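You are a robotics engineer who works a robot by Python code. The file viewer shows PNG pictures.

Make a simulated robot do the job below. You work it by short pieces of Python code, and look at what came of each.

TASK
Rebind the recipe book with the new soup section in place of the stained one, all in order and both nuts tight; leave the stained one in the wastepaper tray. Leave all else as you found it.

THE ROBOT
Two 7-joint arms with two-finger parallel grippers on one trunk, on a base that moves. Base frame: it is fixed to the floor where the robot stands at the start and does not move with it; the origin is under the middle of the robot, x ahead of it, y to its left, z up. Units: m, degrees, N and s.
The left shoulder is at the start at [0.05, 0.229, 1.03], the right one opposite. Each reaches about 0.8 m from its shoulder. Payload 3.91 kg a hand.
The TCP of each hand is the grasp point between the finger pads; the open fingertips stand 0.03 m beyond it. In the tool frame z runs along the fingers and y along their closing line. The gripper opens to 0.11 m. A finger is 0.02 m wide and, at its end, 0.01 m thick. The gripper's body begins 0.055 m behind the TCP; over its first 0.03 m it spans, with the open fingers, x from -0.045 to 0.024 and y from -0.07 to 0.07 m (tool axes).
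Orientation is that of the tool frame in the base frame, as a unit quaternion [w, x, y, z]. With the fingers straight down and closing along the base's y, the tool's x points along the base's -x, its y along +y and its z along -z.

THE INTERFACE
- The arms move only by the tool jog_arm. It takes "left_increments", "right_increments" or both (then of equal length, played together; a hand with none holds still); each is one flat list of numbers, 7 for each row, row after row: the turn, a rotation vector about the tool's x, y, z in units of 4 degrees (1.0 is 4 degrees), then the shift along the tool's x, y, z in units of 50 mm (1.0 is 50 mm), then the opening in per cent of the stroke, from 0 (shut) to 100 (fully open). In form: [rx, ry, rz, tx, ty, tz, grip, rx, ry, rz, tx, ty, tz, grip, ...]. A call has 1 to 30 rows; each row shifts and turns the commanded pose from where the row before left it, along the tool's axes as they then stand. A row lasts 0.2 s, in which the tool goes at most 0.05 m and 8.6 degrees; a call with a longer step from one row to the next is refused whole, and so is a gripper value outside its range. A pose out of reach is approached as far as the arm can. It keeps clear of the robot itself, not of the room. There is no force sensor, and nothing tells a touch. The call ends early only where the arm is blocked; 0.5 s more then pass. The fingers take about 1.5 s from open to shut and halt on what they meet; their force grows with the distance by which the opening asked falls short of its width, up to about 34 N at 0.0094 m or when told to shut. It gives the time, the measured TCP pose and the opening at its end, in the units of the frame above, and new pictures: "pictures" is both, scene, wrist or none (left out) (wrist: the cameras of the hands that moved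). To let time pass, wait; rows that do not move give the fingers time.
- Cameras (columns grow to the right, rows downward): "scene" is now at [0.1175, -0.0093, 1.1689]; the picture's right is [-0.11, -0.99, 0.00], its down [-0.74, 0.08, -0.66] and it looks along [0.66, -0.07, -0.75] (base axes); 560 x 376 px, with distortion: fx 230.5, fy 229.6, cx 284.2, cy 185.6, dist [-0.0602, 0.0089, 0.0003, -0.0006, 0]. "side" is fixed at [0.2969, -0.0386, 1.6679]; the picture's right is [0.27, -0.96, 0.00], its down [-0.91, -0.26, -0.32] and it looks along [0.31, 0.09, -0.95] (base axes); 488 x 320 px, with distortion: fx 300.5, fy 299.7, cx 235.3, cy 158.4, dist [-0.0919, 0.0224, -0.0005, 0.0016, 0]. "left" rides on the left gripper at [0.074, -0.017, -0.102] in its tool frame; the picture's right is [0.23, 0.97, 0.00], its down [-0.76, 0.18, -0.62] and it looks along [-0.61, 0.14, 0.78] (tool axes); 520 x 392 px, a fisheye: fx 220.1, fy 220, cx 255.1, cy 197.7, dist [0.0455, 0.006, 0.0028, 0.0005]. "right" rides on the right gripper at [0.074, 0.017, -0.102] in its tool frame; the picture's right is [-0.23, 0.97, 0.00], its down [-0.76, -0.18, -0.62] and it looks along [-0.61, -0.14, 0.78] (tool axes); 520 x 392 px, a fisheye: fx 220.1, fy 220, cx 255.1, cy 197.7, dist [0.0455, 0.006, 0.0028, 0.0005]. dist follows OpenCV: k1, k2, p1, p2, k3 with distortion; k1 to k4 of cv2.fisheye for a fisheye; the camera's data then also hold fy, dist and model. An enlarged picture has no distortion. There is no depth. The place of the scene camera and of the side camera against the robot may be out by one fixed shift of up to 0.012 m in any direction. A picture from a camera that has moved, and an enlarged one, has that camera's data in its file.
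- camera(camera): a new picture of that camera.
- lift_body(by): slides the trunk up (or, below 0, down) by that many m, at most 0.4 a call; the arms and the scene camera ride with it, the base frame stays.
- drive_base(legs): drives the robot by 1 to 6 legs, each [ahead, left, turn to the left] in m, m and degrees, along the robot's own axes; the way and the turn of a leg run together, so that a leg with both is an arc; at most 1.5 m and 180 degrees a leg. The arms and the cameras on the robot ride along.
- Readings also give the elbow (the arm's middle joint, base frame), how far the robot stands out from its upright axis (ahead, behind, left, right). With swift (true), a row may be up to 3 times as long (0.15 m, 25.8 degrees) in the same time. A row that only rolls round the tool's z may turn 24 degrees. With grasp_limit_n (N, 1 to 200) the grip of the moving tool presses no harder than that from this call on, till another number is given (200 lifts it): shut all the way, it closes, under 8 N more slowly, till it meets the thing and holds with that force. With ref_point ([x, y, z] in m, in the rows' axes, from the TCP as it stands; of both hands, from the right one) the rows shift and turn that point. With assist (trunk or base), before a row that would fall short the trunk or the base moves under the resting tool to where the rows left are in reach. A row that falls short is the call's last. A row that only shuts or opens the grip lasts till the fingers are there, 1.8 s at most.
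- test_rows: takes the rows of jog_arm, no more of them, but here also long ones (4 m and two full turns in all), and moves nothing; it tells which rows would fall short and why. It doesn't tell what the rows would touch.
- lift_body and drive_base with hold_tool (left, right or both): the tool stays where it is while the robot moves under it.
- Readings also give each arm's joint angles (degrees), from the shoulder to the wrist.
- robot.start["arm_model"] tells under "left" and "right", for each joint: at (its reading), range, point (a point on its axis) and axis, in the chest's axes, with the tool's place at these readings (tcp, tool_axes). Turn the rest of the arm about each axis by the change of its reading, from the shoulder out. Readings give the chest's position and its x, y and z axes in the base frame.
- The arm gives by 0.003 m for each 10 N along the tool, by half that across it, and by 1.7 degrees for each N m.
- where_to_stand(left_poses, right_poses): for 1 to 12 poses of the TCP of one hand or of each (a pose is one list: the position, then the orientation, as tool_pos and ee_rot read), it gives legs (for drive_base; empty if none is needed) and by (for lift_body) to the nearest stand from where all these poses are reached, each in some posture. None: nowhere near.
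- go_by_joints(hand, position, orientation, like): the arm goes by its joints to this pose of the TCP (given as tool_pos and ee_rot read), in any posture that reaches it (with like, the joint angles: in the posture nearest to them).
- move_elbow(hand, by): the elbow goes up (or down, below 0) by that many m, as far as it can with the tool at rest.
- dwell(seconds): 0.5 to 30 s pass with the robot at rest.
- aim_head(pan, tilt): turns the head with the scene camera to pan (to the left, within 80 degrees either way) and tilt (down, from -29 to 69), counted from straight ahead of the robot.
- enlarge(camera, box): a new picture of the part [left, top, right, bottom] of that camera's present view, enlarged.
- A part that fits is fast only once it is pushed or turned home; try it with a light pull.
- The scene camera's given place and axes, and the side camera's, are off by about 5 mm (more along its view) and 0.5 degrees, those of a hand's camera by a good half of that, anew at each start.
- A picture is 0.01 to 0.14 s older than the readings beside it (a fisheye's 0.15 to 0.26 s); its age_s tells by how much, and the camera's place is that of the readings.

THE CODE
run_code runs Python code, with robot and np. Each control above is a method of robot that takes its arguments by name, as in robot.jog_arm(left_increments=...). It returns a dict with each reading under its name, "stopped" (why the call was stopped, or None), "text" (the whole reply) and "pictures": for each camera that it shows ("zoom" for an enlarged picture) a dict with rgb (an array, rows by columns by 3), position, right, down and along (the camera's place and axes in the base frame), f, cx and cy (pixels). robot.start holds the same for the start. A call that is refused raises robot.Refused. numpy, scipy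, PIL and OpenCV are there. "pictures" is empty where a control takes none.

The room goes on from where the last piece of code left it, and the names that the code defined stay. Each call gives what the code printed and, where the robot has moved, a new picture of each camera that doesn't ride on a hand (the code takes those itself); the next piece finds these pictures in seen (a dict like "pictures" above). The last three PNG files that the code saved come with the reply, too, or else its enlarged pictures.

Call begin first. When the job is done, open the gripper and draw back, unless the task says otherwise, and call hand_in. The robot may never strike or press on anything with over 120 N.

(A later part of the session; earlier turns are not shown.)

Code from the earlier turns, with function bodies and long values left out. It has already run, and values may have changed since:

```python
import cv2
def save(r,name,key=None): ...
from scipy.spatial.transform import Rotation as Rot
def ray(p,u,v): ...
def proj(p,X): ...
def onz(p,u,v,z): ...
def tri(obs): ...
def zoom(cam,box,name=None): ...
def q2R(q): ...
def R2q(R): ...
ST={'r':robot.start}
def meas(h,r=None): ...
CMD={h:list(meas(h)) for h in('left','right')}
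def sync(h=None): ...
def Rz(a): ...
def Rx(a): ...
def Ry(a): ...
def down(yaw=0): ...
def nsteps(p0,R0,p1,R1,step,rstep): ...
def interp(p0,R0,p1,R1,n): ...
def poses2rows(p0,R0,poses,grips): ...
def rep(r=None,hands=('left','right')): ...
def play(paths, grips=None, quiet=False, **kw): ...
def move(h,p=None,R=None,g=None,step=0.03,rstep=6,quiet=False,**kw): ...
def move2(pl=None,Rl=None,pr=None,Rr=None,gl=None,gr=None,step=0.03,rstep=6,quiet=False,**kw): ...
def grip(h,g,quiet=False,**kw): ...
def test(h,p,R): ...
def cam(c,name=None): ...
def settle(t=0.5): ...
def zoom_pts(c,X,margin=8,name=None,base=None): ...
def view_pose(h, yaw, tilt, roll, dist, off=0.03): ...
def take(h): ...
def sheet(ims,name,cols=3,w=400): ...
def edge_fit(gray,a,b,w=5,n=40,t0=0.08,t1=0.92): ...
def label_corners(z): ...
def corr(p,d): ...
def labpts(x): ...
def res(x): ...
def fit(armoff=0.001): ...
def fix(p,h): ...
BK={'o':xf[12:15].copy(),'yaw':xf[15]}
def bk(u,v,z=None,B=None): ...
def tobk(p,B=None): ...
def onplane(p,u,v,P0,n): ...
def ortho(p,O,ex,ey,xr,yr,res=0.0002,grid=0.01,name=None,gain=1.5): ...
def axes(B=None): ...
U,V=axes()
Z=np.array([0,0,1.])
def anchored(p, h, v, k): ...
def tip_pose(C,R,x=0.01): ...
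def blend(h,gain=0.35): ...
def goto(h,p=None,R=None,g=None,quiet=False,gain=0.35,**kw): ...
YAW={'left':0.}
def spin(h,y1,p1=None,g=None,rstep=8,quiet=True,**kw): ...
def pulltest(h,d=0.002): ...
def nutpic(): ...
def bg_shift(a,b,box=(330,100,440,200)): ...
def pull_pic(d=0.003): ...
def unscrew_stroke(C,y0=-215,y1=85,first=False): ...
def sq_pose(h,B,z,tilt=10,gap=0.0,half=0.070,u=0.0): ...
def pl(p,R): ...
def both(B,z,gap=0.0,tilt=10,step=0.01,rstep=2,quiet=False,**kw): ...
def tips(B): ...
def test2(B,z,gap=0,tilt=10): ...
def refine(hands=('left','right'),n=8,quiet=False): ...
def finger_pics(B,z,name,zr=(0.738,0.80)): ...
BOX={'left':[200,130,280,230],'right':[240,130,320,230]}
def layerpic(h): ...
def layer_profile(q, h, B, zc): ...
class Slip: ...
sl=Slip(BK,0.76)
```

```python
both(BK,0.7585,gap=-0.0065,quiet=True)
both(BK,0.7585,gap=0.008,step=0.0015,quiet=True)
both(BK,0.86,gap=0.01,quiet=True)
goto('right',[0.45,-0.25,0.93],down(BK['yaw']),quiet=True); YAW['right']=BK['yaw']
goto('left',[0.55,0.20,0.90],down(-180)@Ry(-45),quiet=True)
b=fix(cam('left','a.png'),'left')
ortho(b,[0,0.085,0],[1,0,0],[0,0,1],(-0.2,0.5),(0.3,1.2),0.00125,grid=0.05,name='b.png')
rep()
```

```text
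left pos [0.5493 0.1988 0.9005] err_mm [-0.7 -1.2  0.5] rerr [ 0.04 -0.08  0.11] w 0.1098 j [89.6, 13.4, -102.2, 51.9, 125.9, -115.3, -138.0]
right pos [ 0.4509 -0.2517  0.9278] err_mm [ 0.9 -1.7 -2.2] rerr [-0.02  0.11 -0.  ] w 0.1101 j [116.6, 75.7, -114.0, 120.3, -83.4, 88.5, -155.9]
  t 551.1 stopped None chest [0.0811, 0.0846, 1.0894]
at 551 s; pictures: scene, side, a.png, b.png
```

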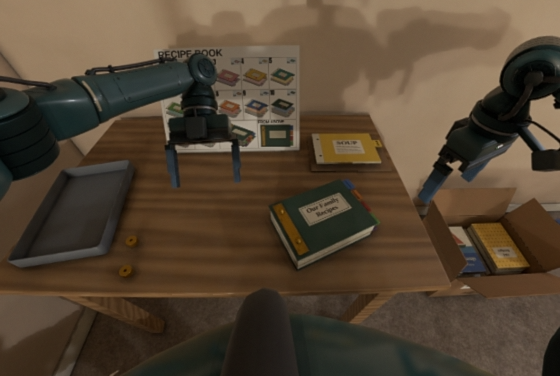

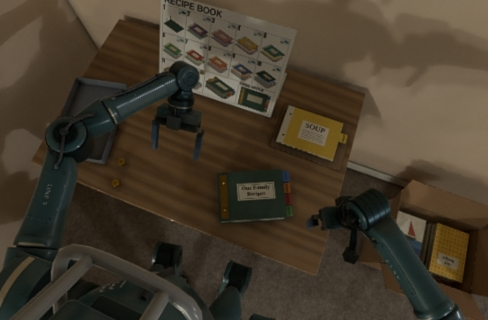

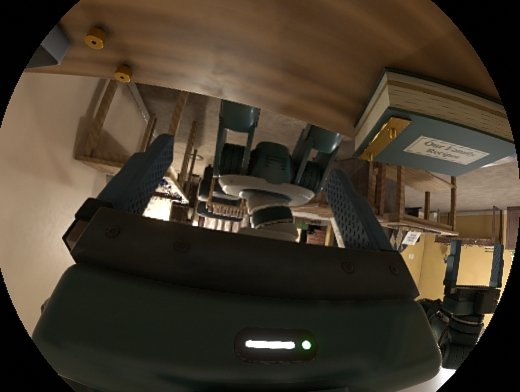

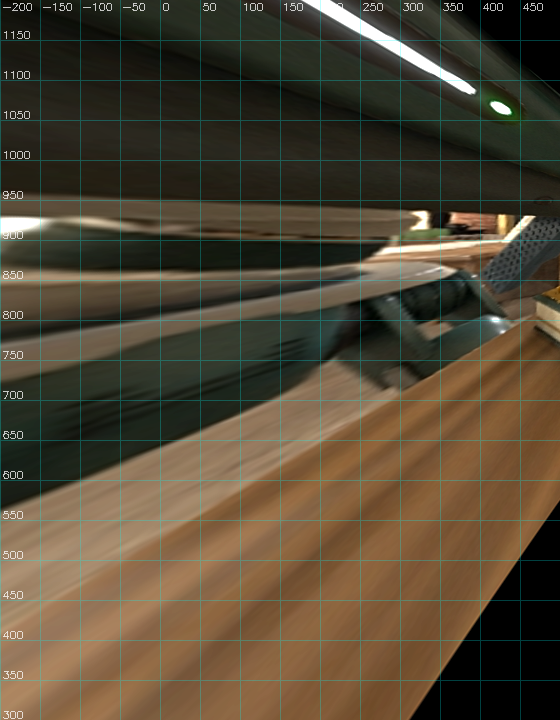

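```python
zk=fix(zoom('left',[185,85,355,245],'a.png'),'left')
zs=zoom('side',[110,210,290,320],'b.png')
r=robot.aim_head(pan=0,tilt=69); zc=zoom('scene',[100,60,460,376],'c.png')
print(r['text'])
```

```text
clock: 552.3
left_tool_pos: [0.5494, 0.1988, 0.9006]
left_ee_rot: [0.0, 0.924, 0.001, -0.382]
left_width: 0.1098
left_joint angles: [89.6, 13.4, -102.2, 51.9, 125.9, -115.3, -138.0]
left_elbow: [0.4364, 0.3646, 1.0851]
right_tool_pos: [0.451, -0.2517, 0.9278]
right_ee_rot: [-0.001, -0.164, 0.987, 0.0]
right_width: 0.1101
right_joint angles: [116.6, 75.7, -114.0, 120.3, -83.4, 88.6, -155.9]
right_elbow: [0.2171, -0.4397, 1.1249]
trunk travel left (down, up): [-0.309, 0.194]
robot x, y, heading: [0.0789, 0.0832, -0.0]
stands out: [0.66, 0.295, 0.351, 0.591]
chest position: [0.0811, 0.0846, 1.0894]
chest axes: [[1.0, 0.0001, 0.0], [-0.0001, 1.0, 0.0], [0.0, 0.0, 1.0]]
head pan, tilt: [-0.1, 68.8]
at 552 s; pictures: scene, side, a.png, b.png, c.png
```

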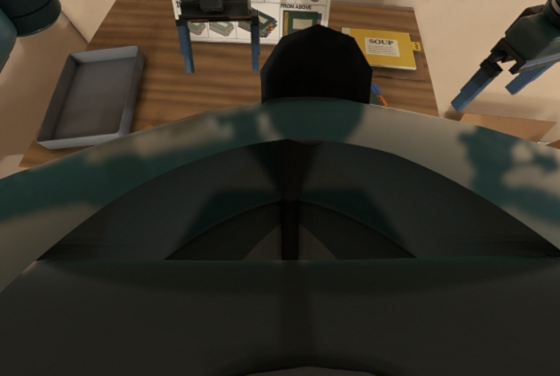

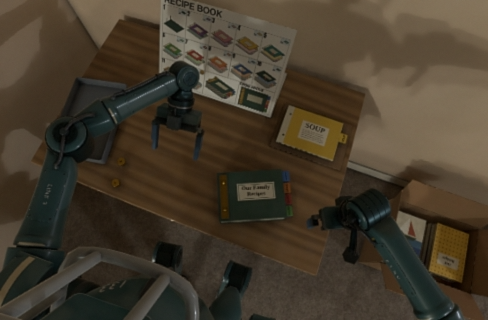

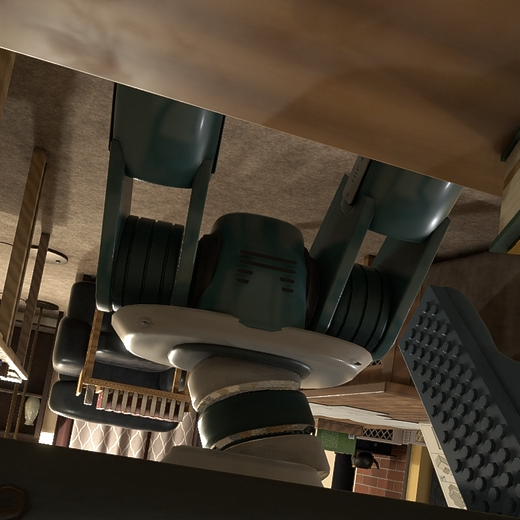

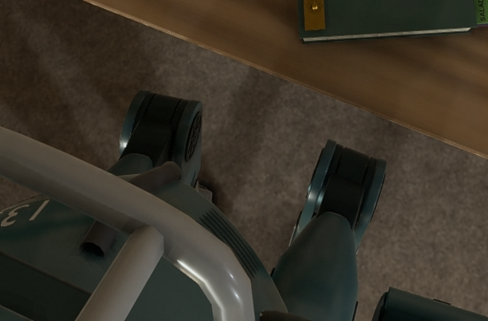

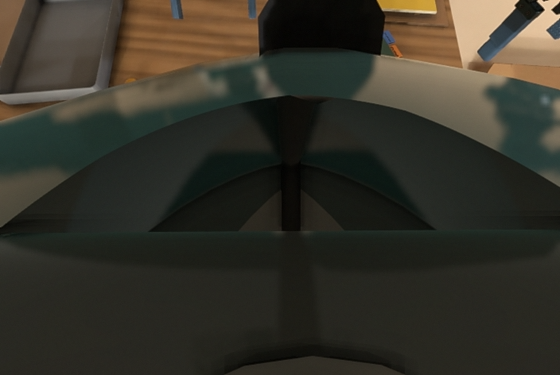

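```python
robot.aim_head(pan=-10,tilt=45)
goto('left',[0.45,0.28,0.93],down(-160),quiet=True); YAW['left']=-160
spin('right',-94.9,[0.50,-0.22,0.93],g=45); settle()
r=robot.drive_base(legs=[[0.08,-0.035,0]]); ST['r']=r; print(r['stopped'],r['robot x, y, heading']); settle(1); sync(); refine(n=6)
NS={'o':np.array([0.7425,-0.169,0.7725]),'yaw':-4.9}
print(test('right',bk(0.108,0.0167,0.85,NS),down(-94.9)))
goto('right',bk(0.108,0.0167,0.85,NS),down(-94.9))
b1=fix(cam('right','a.png'),'right')
n1=fix(zoom_pts('right',[bk(0.125,0.075,None,NS),bk(0.125,-0.075,None,NS),bk(0.0,0.075,None,NS),bk(0.0,-0.075,None,NS)],3),'right')
ortho(n1,NS['o'],*axes(NS),(-0.02,0.14),(-0.085,0.085),0.0002,name='b.png')
```

```text
None [0.1602, 0.0511, -0.1]
left offset mm [-0.07 -0.4   0.37] deg [-0.06 -0.11 -0.01] sd [0.65 0.39 0.78] [0.06 0.08 0.06]
right offset mm [-0.25  1.42 -0.67] deg [ 0.03 -0.05  0.01] sd [0.3  0.36 0.58] [0.06 0.1  0.03]
every row is in reach
right pos [ 0.7507 -0.2783  0.8494] err_mm [ 0.8 -0.3 -0.6] rerr [ 0.09  0.24 -0.29] w 0.0496 j [95.3, 37.4, -111.8, 58.3, -76.3, 76.7, -66.4]
  t 574.8 stopped None chest [0.1592, 0.0509, 1.0888]
at 575 s; pictures: scene, side, a.png, b.png
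```

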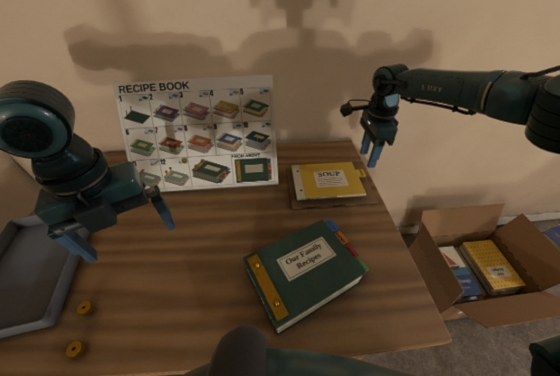

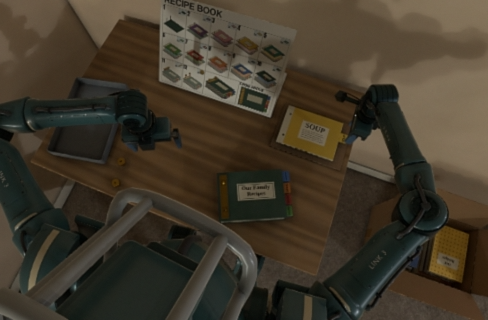

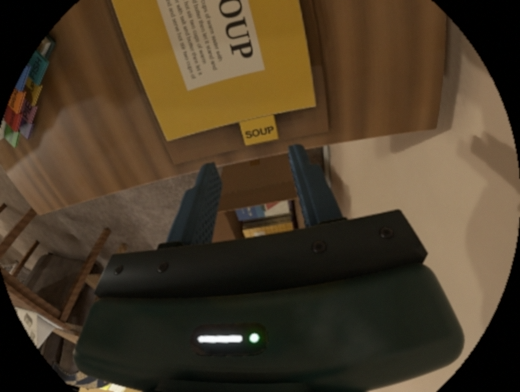

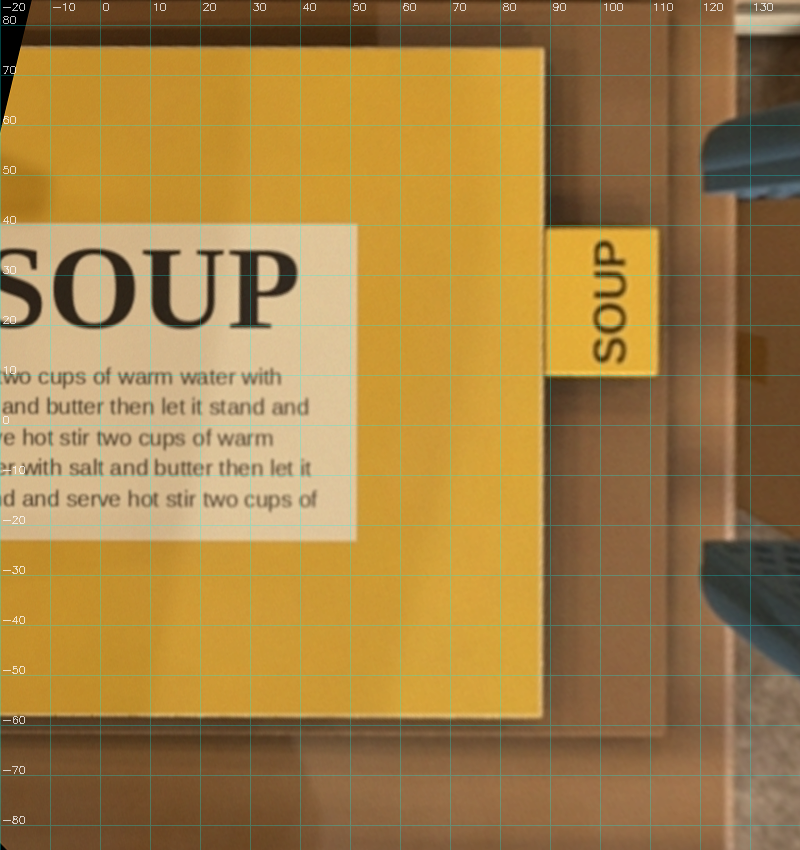

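```python
def quad_edges(q,B,z,segs,w=6):
    out=[]; g=q['rgb'].astype(np.float32)[...,0]
    for (a,b) in segs:
        pa,pb=proj(q,[bk(*a,z,B),bk(*b,z,B)]); out.append(edge_fit(g,pa,pb,w=w))
    return out
def xsect(l1,l2): x=np.cross(l1,l2); return x[:2]/x[2]
c1s=[proj(n1,bk(u/1000,v/1000,0.7725,NS))[0] for u,v in [(88.8,75.5),(88.5,-58.5),(111.5,39.3),(111.5,9.8),(51.3,40.3),(51.2,-23.2)]]
est=[onz(n1,*c,0.765) for c in c1s]
goto('right',bk(0.19,0.02,0.83,NS),down(-94.9),quiet=True)
n2=fix(zoom_pts('right',est,6),'right')
ortho(n2,bk(0,0,0.765,NS),*axes(NS),(0.02,0.14),(-0.075,0.09),0.0002,name='a.png')
ortho(n1,bk(0,0,0.765,NS),*axes(NS),(0.02,0.14),(-0.075,0.09),0.0002,name='b.png')
print(tobk(n1['position'],NS),tobk(n2['position'],NS))
```

```text
[0.0325 0.0373 0.9516] [0.1143 0.0407 0.9342]
at 577 s; pictures: scene, side, a.png, b.png
```

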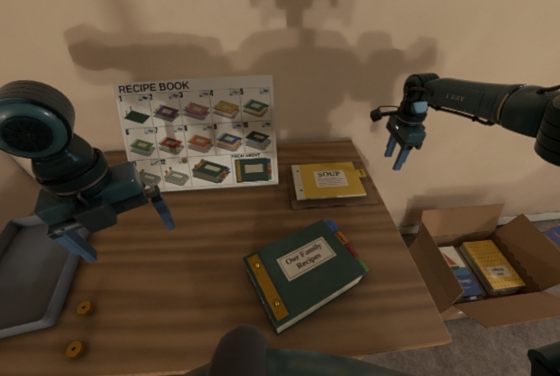

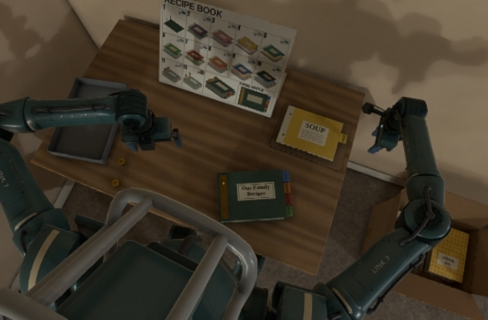

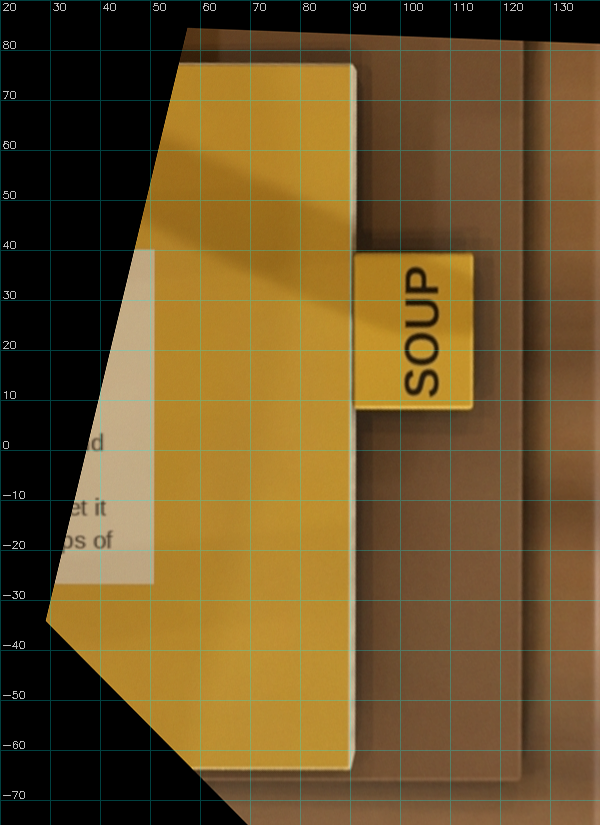

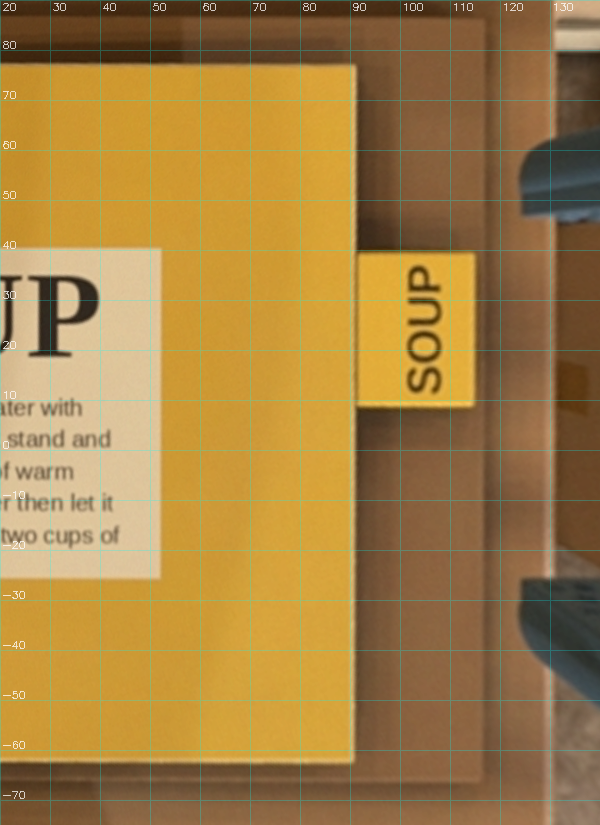

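```python
NS['o']=bk(-0.0045,0.007,0.7655,NS); NS['yaw']=-5.05
def tab_pose(B,vt,ztop,dz=-0.005,u=0.1075): return bk(u,vt,ztop+dz+0.03,B),down(B['yaw']-90)
p,R=tab_pose(NS,0.017,0.7655)
goto('right',p+[0,0,0.02],R,g=40,quiet=True); refine(['right'],n=4)
move('right',p,R,step=0.005,quiet=True); settle(); rep(hands=['right'])
TB=[185,110,345,230]
i0=zoom('right',TB)['rgb']
grip('right',0,quiet=True); settle(); rep(hands=['right']); g0=fix(cam('right'),'right'); i1=zoom('right',TB)['rgb']
sa=zoom('scene',[280,150,380,215])
move('right',p+[0,0,0.02],step=0.002,quiet=True); settle(1); rep(hands=['right']); i2=zoom('right',TB)['rgb']; g1=fix(cam('right'),'right')
sb=zoom('scene',[280,150,380,215])
sheet([i0,i1,i2],'a.png',3,400); sheet([sa['rgb'],sb['rgb']],'b.png',2,560); sheet([g0['rgb'],g1['rgb']],'c.png',2,520)
```

```text
right offset mm [ 0.34 -0.36  0.35] deg [ 0.08  0.04 -0.04] sd [0.68 1.25 0.49] [0.07 0.13 0.04]
right pos [ 0.758  -0.2738  0.7899] err_mm [ 0.7 -0.1 -0.6] rerr [-0.08  0.08 -0.06] w 0.0437 j [86.7, 33.7, -109.0, 51.3, -78.7, 72.2, -68.6]
  t 586.8 stopped None chest [0.1578, 0.0499, 1.0902]
right pos [ 0.758  -0.2738  0.79  ] err_mm [ 0.7 -0.1 -0.5] rerr [ 0.    0.   -0.06] w 0.0304 j [86.7, 33.6, -109.0, 51.2, -78.7, 72.2, -68.7]
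  t 588.1 stopped None chest [0.1577, 0.05, 1.0902]
right pos [ 0.7568 -0.2728  0.8098] err_mm [-0.5  0.9 -0.7] rerr [-0.16  0.01 -0.06] w 0.0304 j [88.9, 34.7, -108.8, 53.4, -79.0, 74.1, -67.6]
  t 591.4 stopped None chest [0.1579, 0.0499, 1.0902]
at 591 s; pictures: scene, side, a.png, b.png, c.png
```

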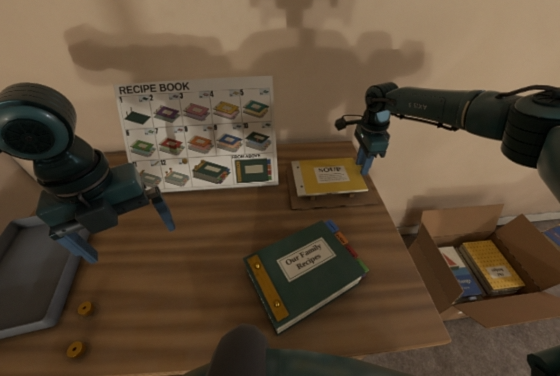

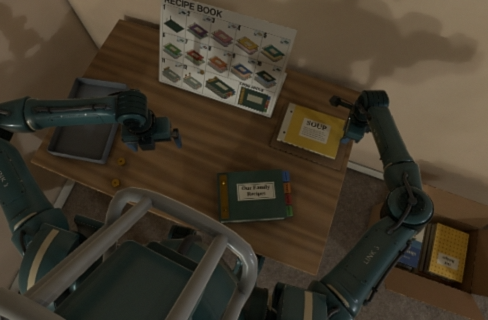

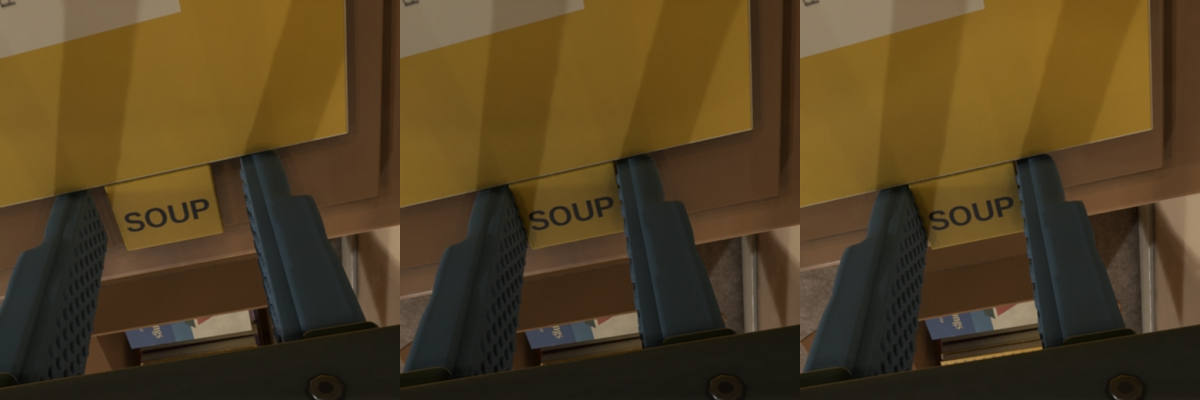

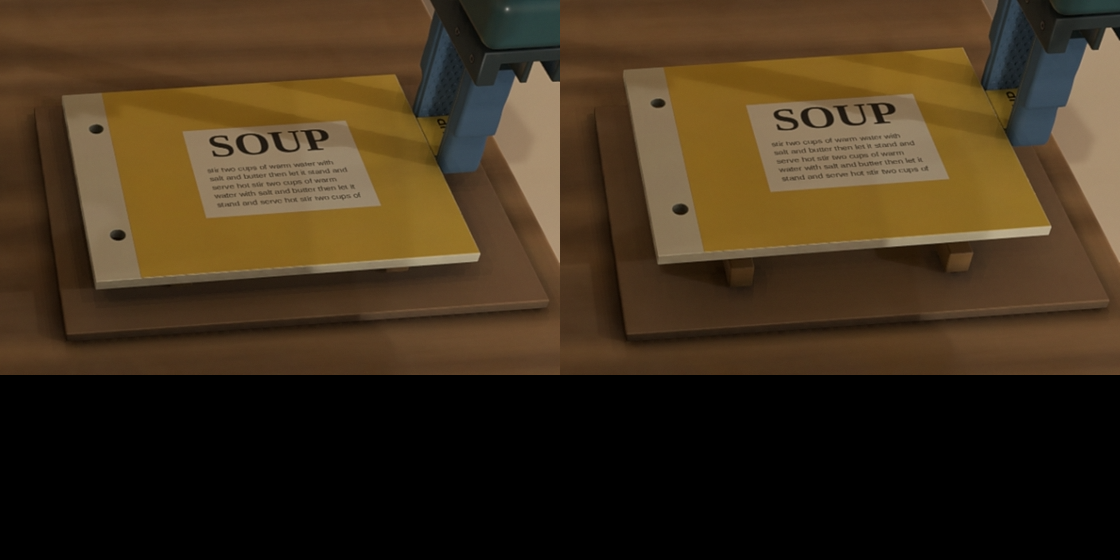

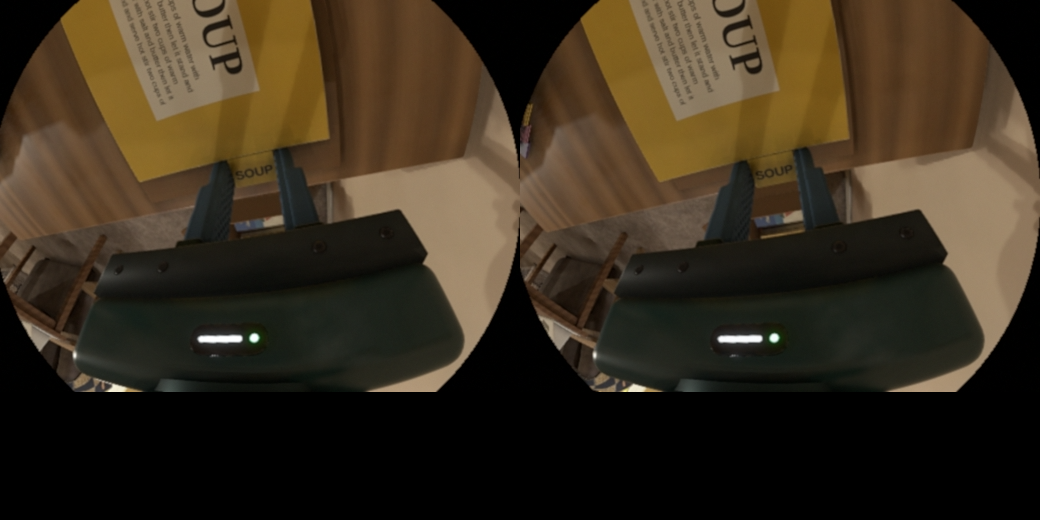

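```python
def track(a,b,pt,r=14,s=40):
    A=cv2.cvtColor(a,cv2.COLOR_RGB2GRAY).astype(np.float32); B=cv2.cvtColor(b,cv2.COLOR_RGB2GRAY).astype(np.float32); x,y=[int(round(t)) for t in pt]
    x0,y0=max(0,x-r-s),max(0,y-r-s)
    m=cv2.matchTemplate(B[y0:y+r+s+1,x0:x+r+s+1],A[y-r:y+r+1,x-r:x+r+1],cv2.TM_CCOEFF_NORMED); _,sc,_,(i,j)=cv2.minMaxLoc(m)
    def sub(a,b,c): return 0.5*(a-c)/(a-2*b+c)
    di=sub(m[j,i-1],m[j,i],m[j,i+1]) if 0<i<m.shape[1]-1 else 0; dj=sub(m[j-1,i],m[j,i],m[j+1,i]) if 0<j<m.shape[0]-1 else 0
    return np.array([x0+i+di+r-x,y0+j+dj+r-y]),round(sc,2)
print('lift px: holes',track(sa['rgb'],sb['rgb'],(118,235)),'tab end',track(sa['rgb'],sb['rgb'],(478,257)))
settle(20); sc=zoom('scene',[280,150,380,215])
print('after 20 s',track(sb['rgb'],sc['rgb'],(120,209)),track(sb['rgb'],sc['rgb'],(489,230)))
move('right',p+[0,0,0.0005],step=0.002,quiet=True); settle(); rep(hands=['right'])
grip('right',40,quiet=True); settle(); move('right',p+[0,0,0.06],step=0.01,quiet=True)
sd=zoom('scene',[280,150,380,215],'a.png'); print(track(sa['rgb'],sd['rgb'],(118,235)))
```

```text
lift px: holes (array([  2.4205, -25.8459], dtype=float32), 0.98) tab end (array([ 11.0908, -26.5278], dtype=float32), 0.98)
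after 20 s (array([-0.3629,  0.2446], dtype=float32), 0.99) (array([-0.3068, -0.0093], dtype=float32), 1.0)
right pos [ 0.7576 -0.2737  0.7915] err_mm [ 0.3 -0.   0.5] rerr [ 0.16 -0.01  0.02] w 0.0304 j [86.5, 33.7, -108.5, 51.0, -78.9, 72.3, -68.9]
  t 614.2 stopped None chest [0.1578, 0.0499, 1.0902]
(array([ 0.146 , -0.8909], dtype=float32), 1.0)
at 617 s; pictures: scene, side, a.png
```

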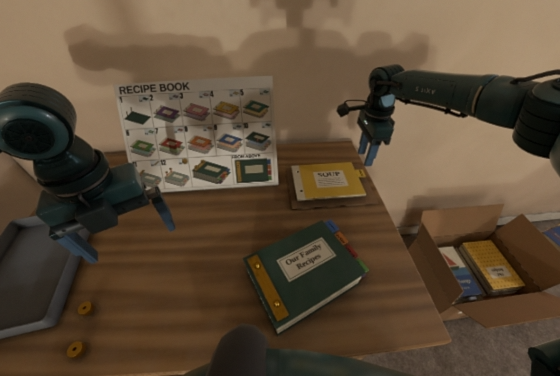

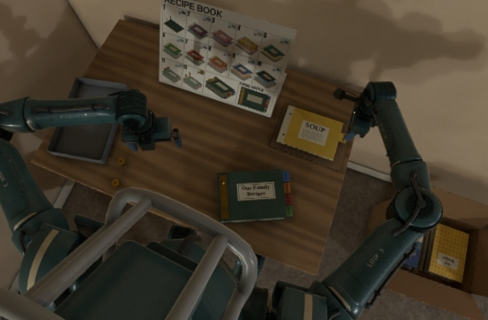

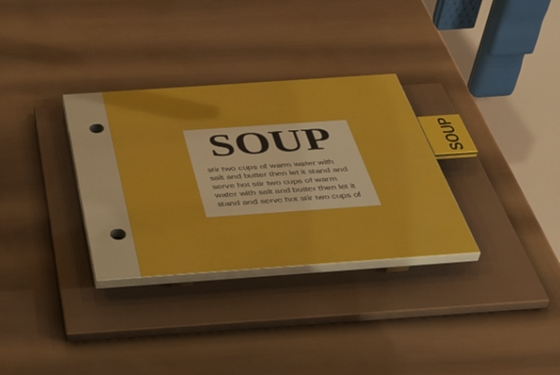

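```python
spin('right',BK['yaw']-90,[0.56,-0.24,0.90]); settle()
spin('left',BK['yaw']-90,bk(-0.08,0,0.90),g=40); settle(); goto('left',bk(-0.08,0,0.85),quiet=True); refine(['left'],n=4)
b=cam('left','a.png')
q=fix(zoom_pts('left',[bk(-0.10,0.075,0.799),bk(-0.10,-0.075,0.799),bk(-0.06,0.075,0.799),bk(-0.06,-0.075,0.799)],3,base=b),'left')
ortho(q,bk(0,0,0.799),U,V,(-0.11,-0.05),(-0.08,0.08),0.00016,grid=0.005,name='b.png'); print(tobk(meas('left')[0]),tobk(q['position']))
```

```text
left offset mm [-0.04  0.26 -0.27] deg [0.07 0.09 0.12] sd [0.62 0.23 0.54] [0.17 0.03 0.07]
[-0.0801  0.0005  0.85  ] [-0.1526 -0.0166  0.9509]
at 630 s; pictures: scene, side, a.png, b.png
```

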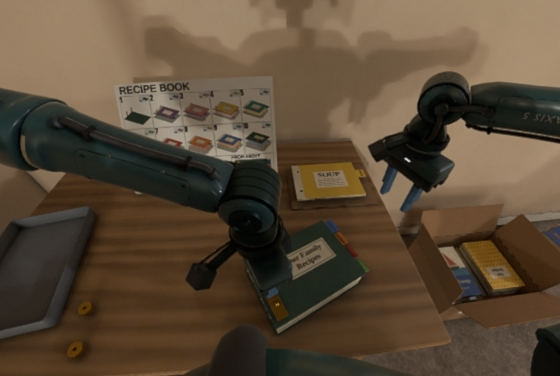

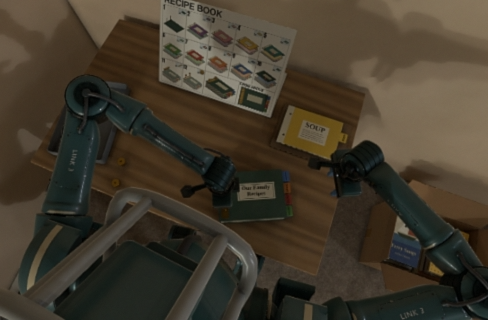

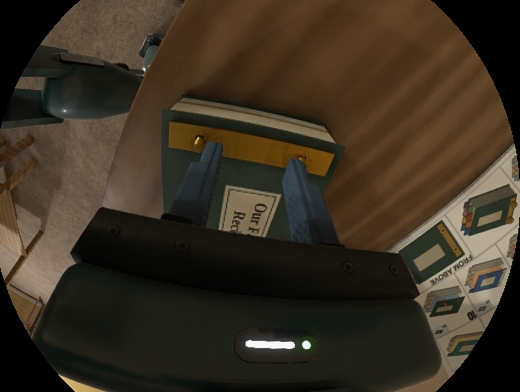

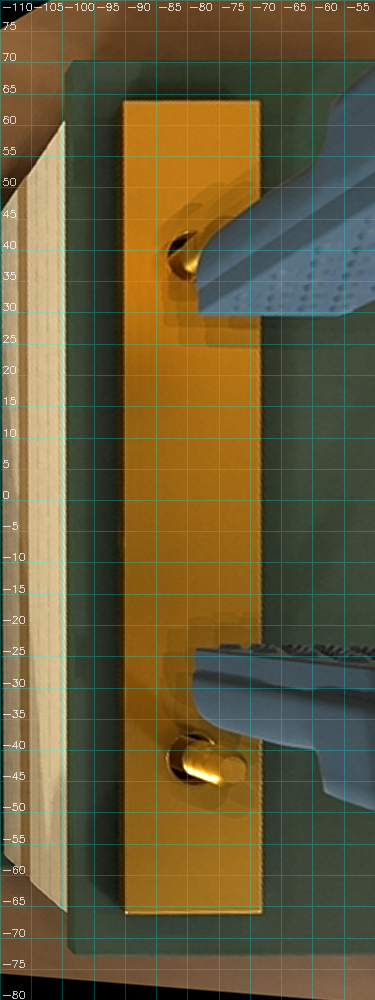

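```python
BK['o']=bk(0.0006,-0.001)
move('left',bk(-0.08,0,0.86),quiet=True); spin('left',BK['yaw']-180,g=30); settle()
move('left',bk(-0.08,0,0.8268),step=0.005,quiet=True); settle(); rep(hands=['left'])
i0=zoom('left',[180,80,340,240])['rgb']
grip('left',0,quiet=True); settle(); rep(hands=['left']); i1=zoom('left',[180,80,340,240])['rgb']
move('left',bk(-0.08,0,0.852),step=0.003,quiet=True); settle(); rep(hands=['left']); i2=zoom('left',[180,80,340,240])['rgb']
sheet([i0,i1,i2],'a.png',3,400)
zoom('scene',[230,230,320,340],'b.png')
```

```text
left pos [0.462  0.042  0.8275] err_mm [-0.6 -0.2  0.7] rerr [-0.19 -0.26 -0.11] w 0.033 j [97.8, 10.8, -111.3, 116.9, 87.8, -68.8, -56.1]
  t 636.4 stopped None chest [0.1589, 0.0498, 1.0909]
left pos [0.4621 0.042  0.8275] err_mm [-0.5 -0.2  0.7] rerr [-0.19 -0.26 -0.11] w 0.021 j [97.8, 10.8, -111.2, 116.9, 87.8, -68.8, -56.1]
  t 637.7 stopped None chest [0.159, 0.0498, 1.0909]
left pos [0.4631 0.0433 0.8519] err_mm [ 0.5  1.1 -0.1] rerr [-0.19 -0.26 -0.11] w 0.021 j [100.1, 11.7, -108.3, 117.9, 91.2, -70.9, -56.9]
  t 640.3 stopped None chest [0.159, 0.0498, 1.0909]
at 640 s; pictures: scene, side, a.png, b.png
```

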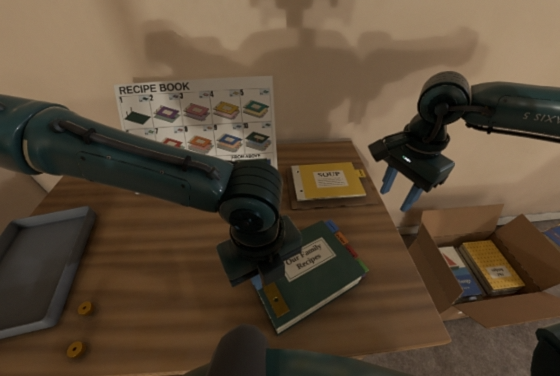

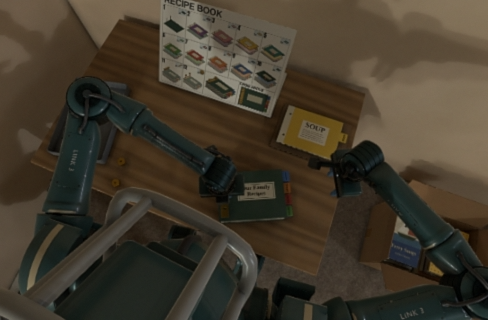

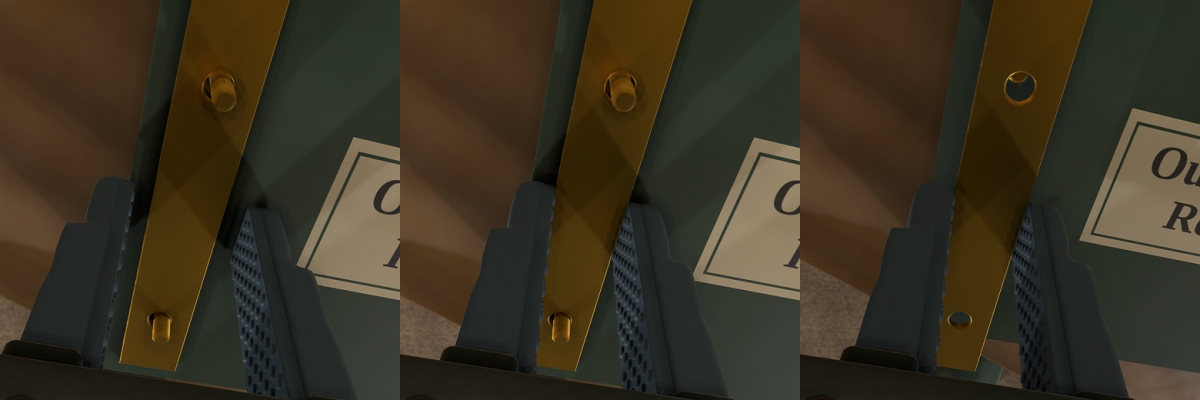

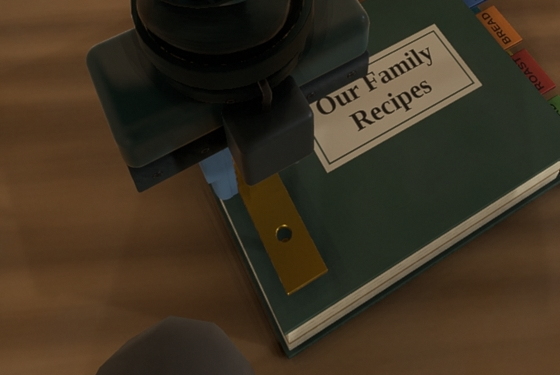

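```python
BARP=np.array([0.625,0.385,0.7712])
move('left',bk(-0.08,0,0.88),quiet=True)
spin('left',-180,BARP+[0,0,0.11]); goto('left',BARP+[0,0,0.008],quiet=True)
for i in range(5):
    move('left',CMD['left'][0]-[0,0,0.002],step=0.002,quiet=True); settle(); print(round(CMD['left'][0][2],4),meas('left')[0])
    if meas('left')[0][2]-CMD['left'][0][2]>0.0016: break
move('left',BARP+[0,0,0.0003],quiet=True); grip('left',32,quiet=True); settle()
goto('left',BARP+[0,0,0.14],quiet=True); zoom('left',[160,40,360,240],'a.png')
goto('left',[0.50,0.46,0.95],quiet=True)
p,R=tab_pose(BK,0.051,0.792,u=0.1085)
goto('right',p+[0,0,0.06],R,g=36,quiet=True); goto('right',p+[0,0,0.025],R,quiet=True); refine(['right'],n=4)
q=fix(zoom_pts('right',[bk(0.125,0.075,0.792),bk(0.125,-0.02,0.792),bk(0.05,0.075,0.792),bk(0.05,-0.02,0.792)],3),'right')
ortho(q,bk(0,0,0.792),U,V,(0.05,0.14),(-0.02,0.085),0.00014,grid=0.005,name='b.png'); print(tobk(meas('right')[0]))
```

```text
0.7772 [0.625  0.3855 0.7774]
0.7752 [0.6259 0.3847 0.7752]
0.7732 [0.6257 0.3853 0.7739]
0.7712 [0.6251 0.3847 0.7711]
0.7692 [0.6251 0.3846 0.7706]
right offset mm [-0.21 -0.32 -0.98] deg [-0.06 -0.03  0.04] sd [0.33 0.48 0.54] [0.02 0.16 0.12]
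[0.1084 0.0516 0.8421]
at 670 s; pictures: scene, side, a.png, b.png
```

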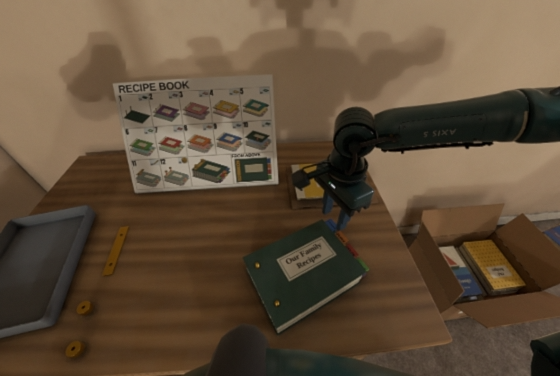

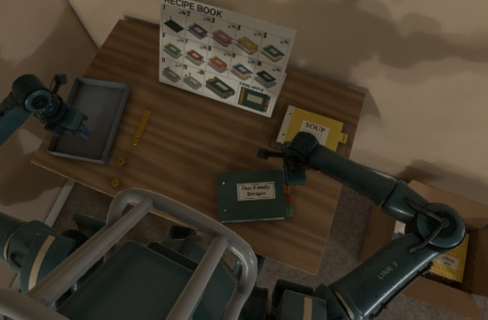

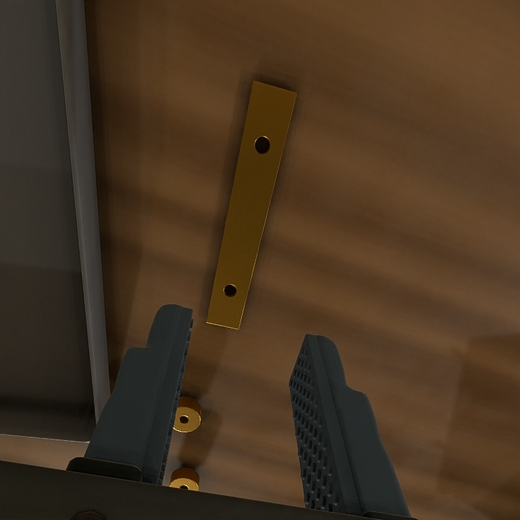

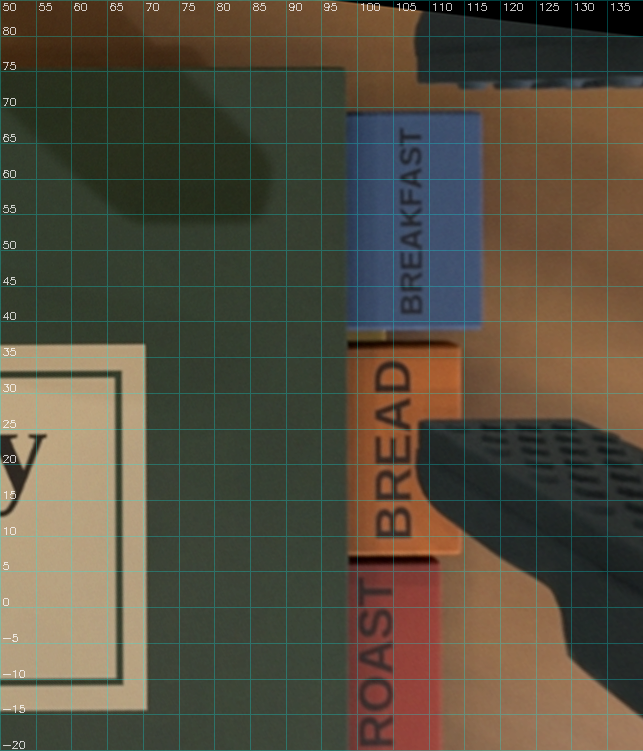

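```python
BR={'o':bk(-0.0008,0.0020),'yaw':BK['yaw']+0.3}
p,R=tab_pose(BR,0.051,0.792,dz=-0.0056,u=0.1093)
move('right',p+[0,0,0.015],R,quiet=True); move('right',p,R,step=0.003,quiet=True); settle(); rep(hands=['right'])
i0=zoom('right',TB)['rgb']
grip('right',0,quiet=True); settle(); rep(hands=['right']); i1=zoom('right',TB)['rgb']
SB=[235,210,375,340]
sa=zoom('scene',SB)
move('right',p+[0,0,0.008],step=0.001,quiet=True); settle(); rep(hands=['right']); i2=zoom('right',TB)['rgb']
sb=zoom('scene',SB,'b.png')
sheet([i0,i1,i2],'a.png',3,400)
PICK={'blue':(p.copy(),R.copy())}
```

```text
right pos [ 0.573  -0.119   0.8168] err_mm [-1.1 -0.5  0.4] rerr [ 0.03 -0.16 -0.2 ] w 0.0395 j [94.3, 42.8, -110.6, 111.1, -93.5, 72.4, -40.7]
  t 672.8 stopped None chest [0.1586, 0.0488, 1.0861]
right pos [ 0.573  -0.119   0.8168] err_mm [-1.1 -0.5  0.4] rerr [ 0.   -0.    0.37] w 0.0303 j [94.3, 42.8, -110.6, 111.1, -93.5, 72.4, -41.2]
  t 673.8 stopped None chest [0.1586, 0.0488, 1.0861]
right pos [ 0.5739 -0.1183  0.8258] err_mm [-0.2  0.2  1.4] rerr [ 0.19 -0.13  0.21] w 0.0303 j [95.1, 43.1, -109.9, 111.4, -92.6, 73.2, -41.3]
  t 676.3 stopped None chest [0.1587, 0.0488, 1.0861]
at 676 s; pictures: scene, side, b.png, a.png
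```

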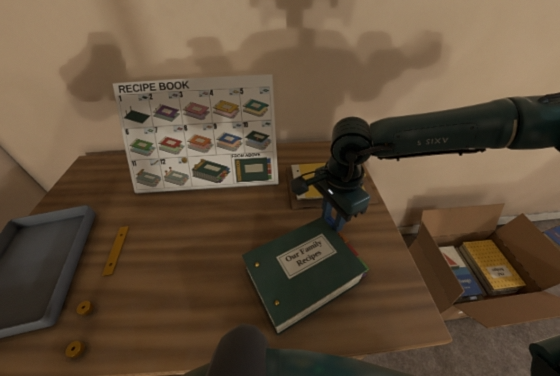

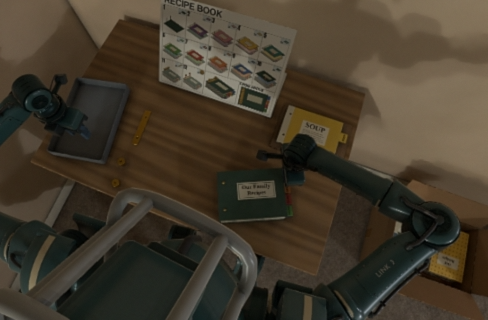

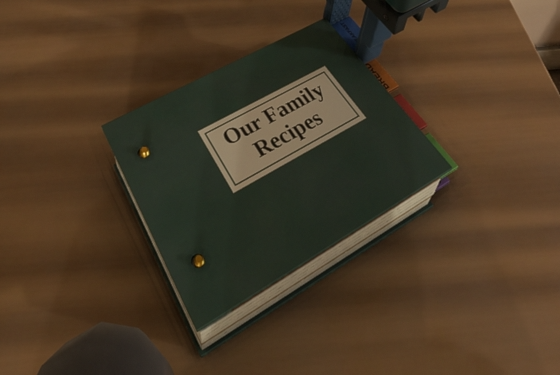

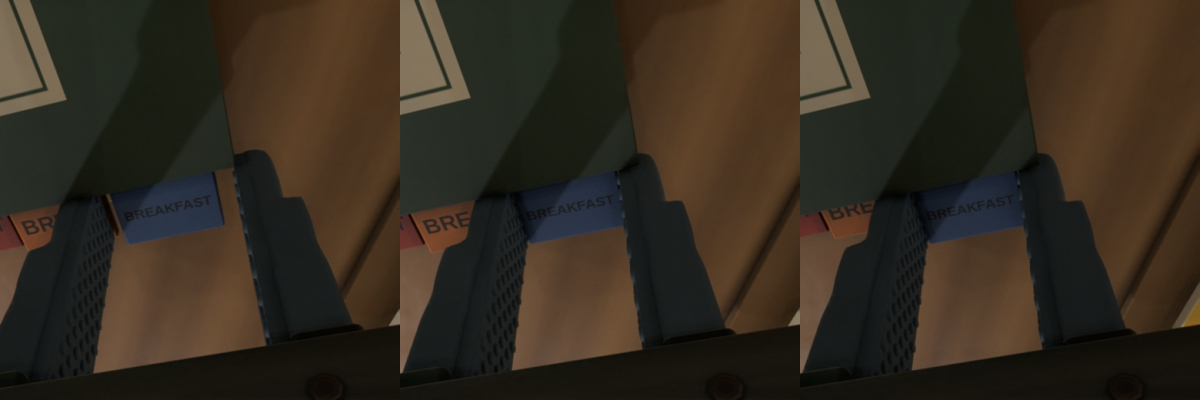

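```python
for nm,pt in (('BL',(103,127)),('FL',(195,333)),('FR',(458,166)),('lab',(234,192))):
    d,s=track(sb['rgb'],sa['rgb'],pt,r=10,s=25); zt_=0.804
    X=onz(sb,*pt,zt_); o,dd=ray(sa,pt[0]+d[0],pt[1]+d[1]); t=((X-o)[:2]@dd[:2])/(dd[:2]@dd[:2]); print(nm,d,s,'rise mm',round((zt_-(o+t*dd)[2])*1000,1))
move('right',p+[0,0,0.04],step=0.002,quiet=True); settle(); rep(hands=['right'])
i3=zoom('right',TB)['rgb']; print('in-hand shift',track(i1,i3,(85,125),r=25,s=15))
zoom('scene',[225,200,385,340],'a.png')
```

```text
BL [1.5482 6.7947] 0.87 rise mm 10.2
FL [1.2464 3.0742] 0.95 rise mm 7.5
FR [-0.1161 -0.0953] 0.71 rise mm 0.0
lab [0.3717 6.1308] 0.98 rise mm 10.1
right pos [ 0.5743 -0.117   0.8564] err_mm [0.2 1.5 0. ] rerr [-0.09  0.07  0.05] w 0.0303 j [98.9, 43.5, -108.9, 112.4, -88.6, 75.9, -41.7]
  t 680.9 stopped None chest [0.1588, 0.0492, 1.0886]
in-hand shift (array([-0.1536, -0.699 ], dtype=float32), 1.0)
at 681 s; pictures: scene, side, a.png
```

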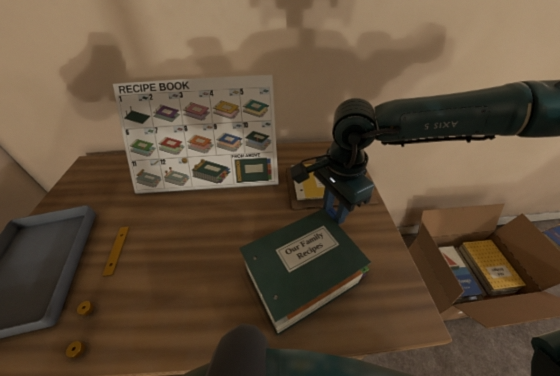

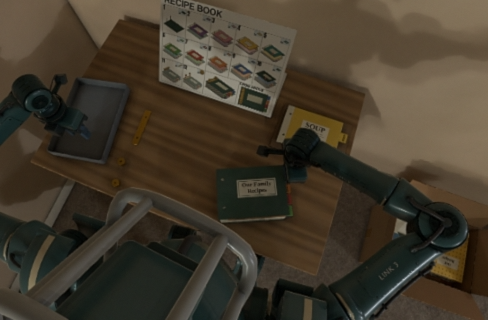

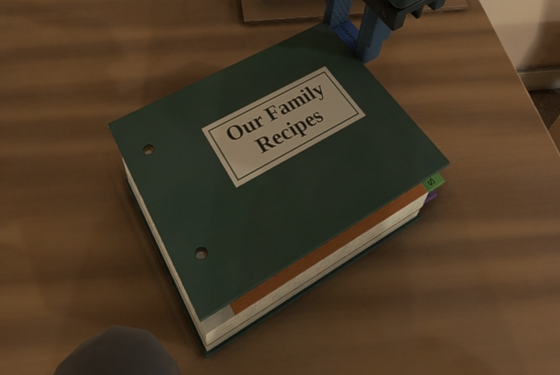

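```python
def glide(h,p1,R1=None,n=30,quiet=True):
    p0,R0=CMD[h]; R1=R0 if R1 is None else R1; p1=np.array(p1,float); rv=Rot.from_matrix(R0.T@R1).as_rotvec()
    s=(1-np.cos(np.pi*(np.arange(1,n+1)+0.5)/(n+1)))/2; s=s/s[-1]
    r=play({h:[(p0+(p1-p0)*t,R0@Rot.from_rotvec(rv*t).as_matrix()) for t in s]},quiet=True); settle()
    if not quiet: rep(hands=[h])
A={'o':np.array([0.495,0.225,0.74]),'yaw':BR['yaw']}
pa,Ra=tab_pose(A,0.051,0.746,dz=-0.0056,u=0.1093)
print(test('right',[pa[0],pa[1],0.86],Ra))
move('right',[p[0],p[1],0.862],step=0.003,quiet=True)
glide('right',[pa[0],pa[1],0.862],Ra,quiet=False)
glide('right',pa+[0,0,0.006],Ra,n=20,quiet=False)
i4=zoom('right',TB)['rgb']; print('in-hand shift',track(i1,i4,(85,125),r=25,s=15))
```

```text
every row is in reach
right pos [0.5783 0.1405 0.8614] err_mm [-0.8  2.  -0.6] rerr [-0.09  0.07  0.05] w 0.0303 j [93.6, -1.9, -101.7, 81.0, -84.4, 79.0, -27.3]
  t 688.6 stopped None chest [0.1598, 0.0492, 1.0936]
right pos [0.5784 0.1382 0.7766] err_mm [-0.7 -0.3  0.2] rerr [-0.09  0.07  0.05] w 0.0303 j [85.1, -3.9, -107.8, 76.4, -90.6, 71.9, -28.1]
  t 693.2 stopped None chest [0.1598, 0.0492, 1.0936]
in-hand shift (array([-0.1322, -0.9105], dtype=float32), 1.0)
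at 693 s; pictures: scene, side, 1003_zoom.png
```

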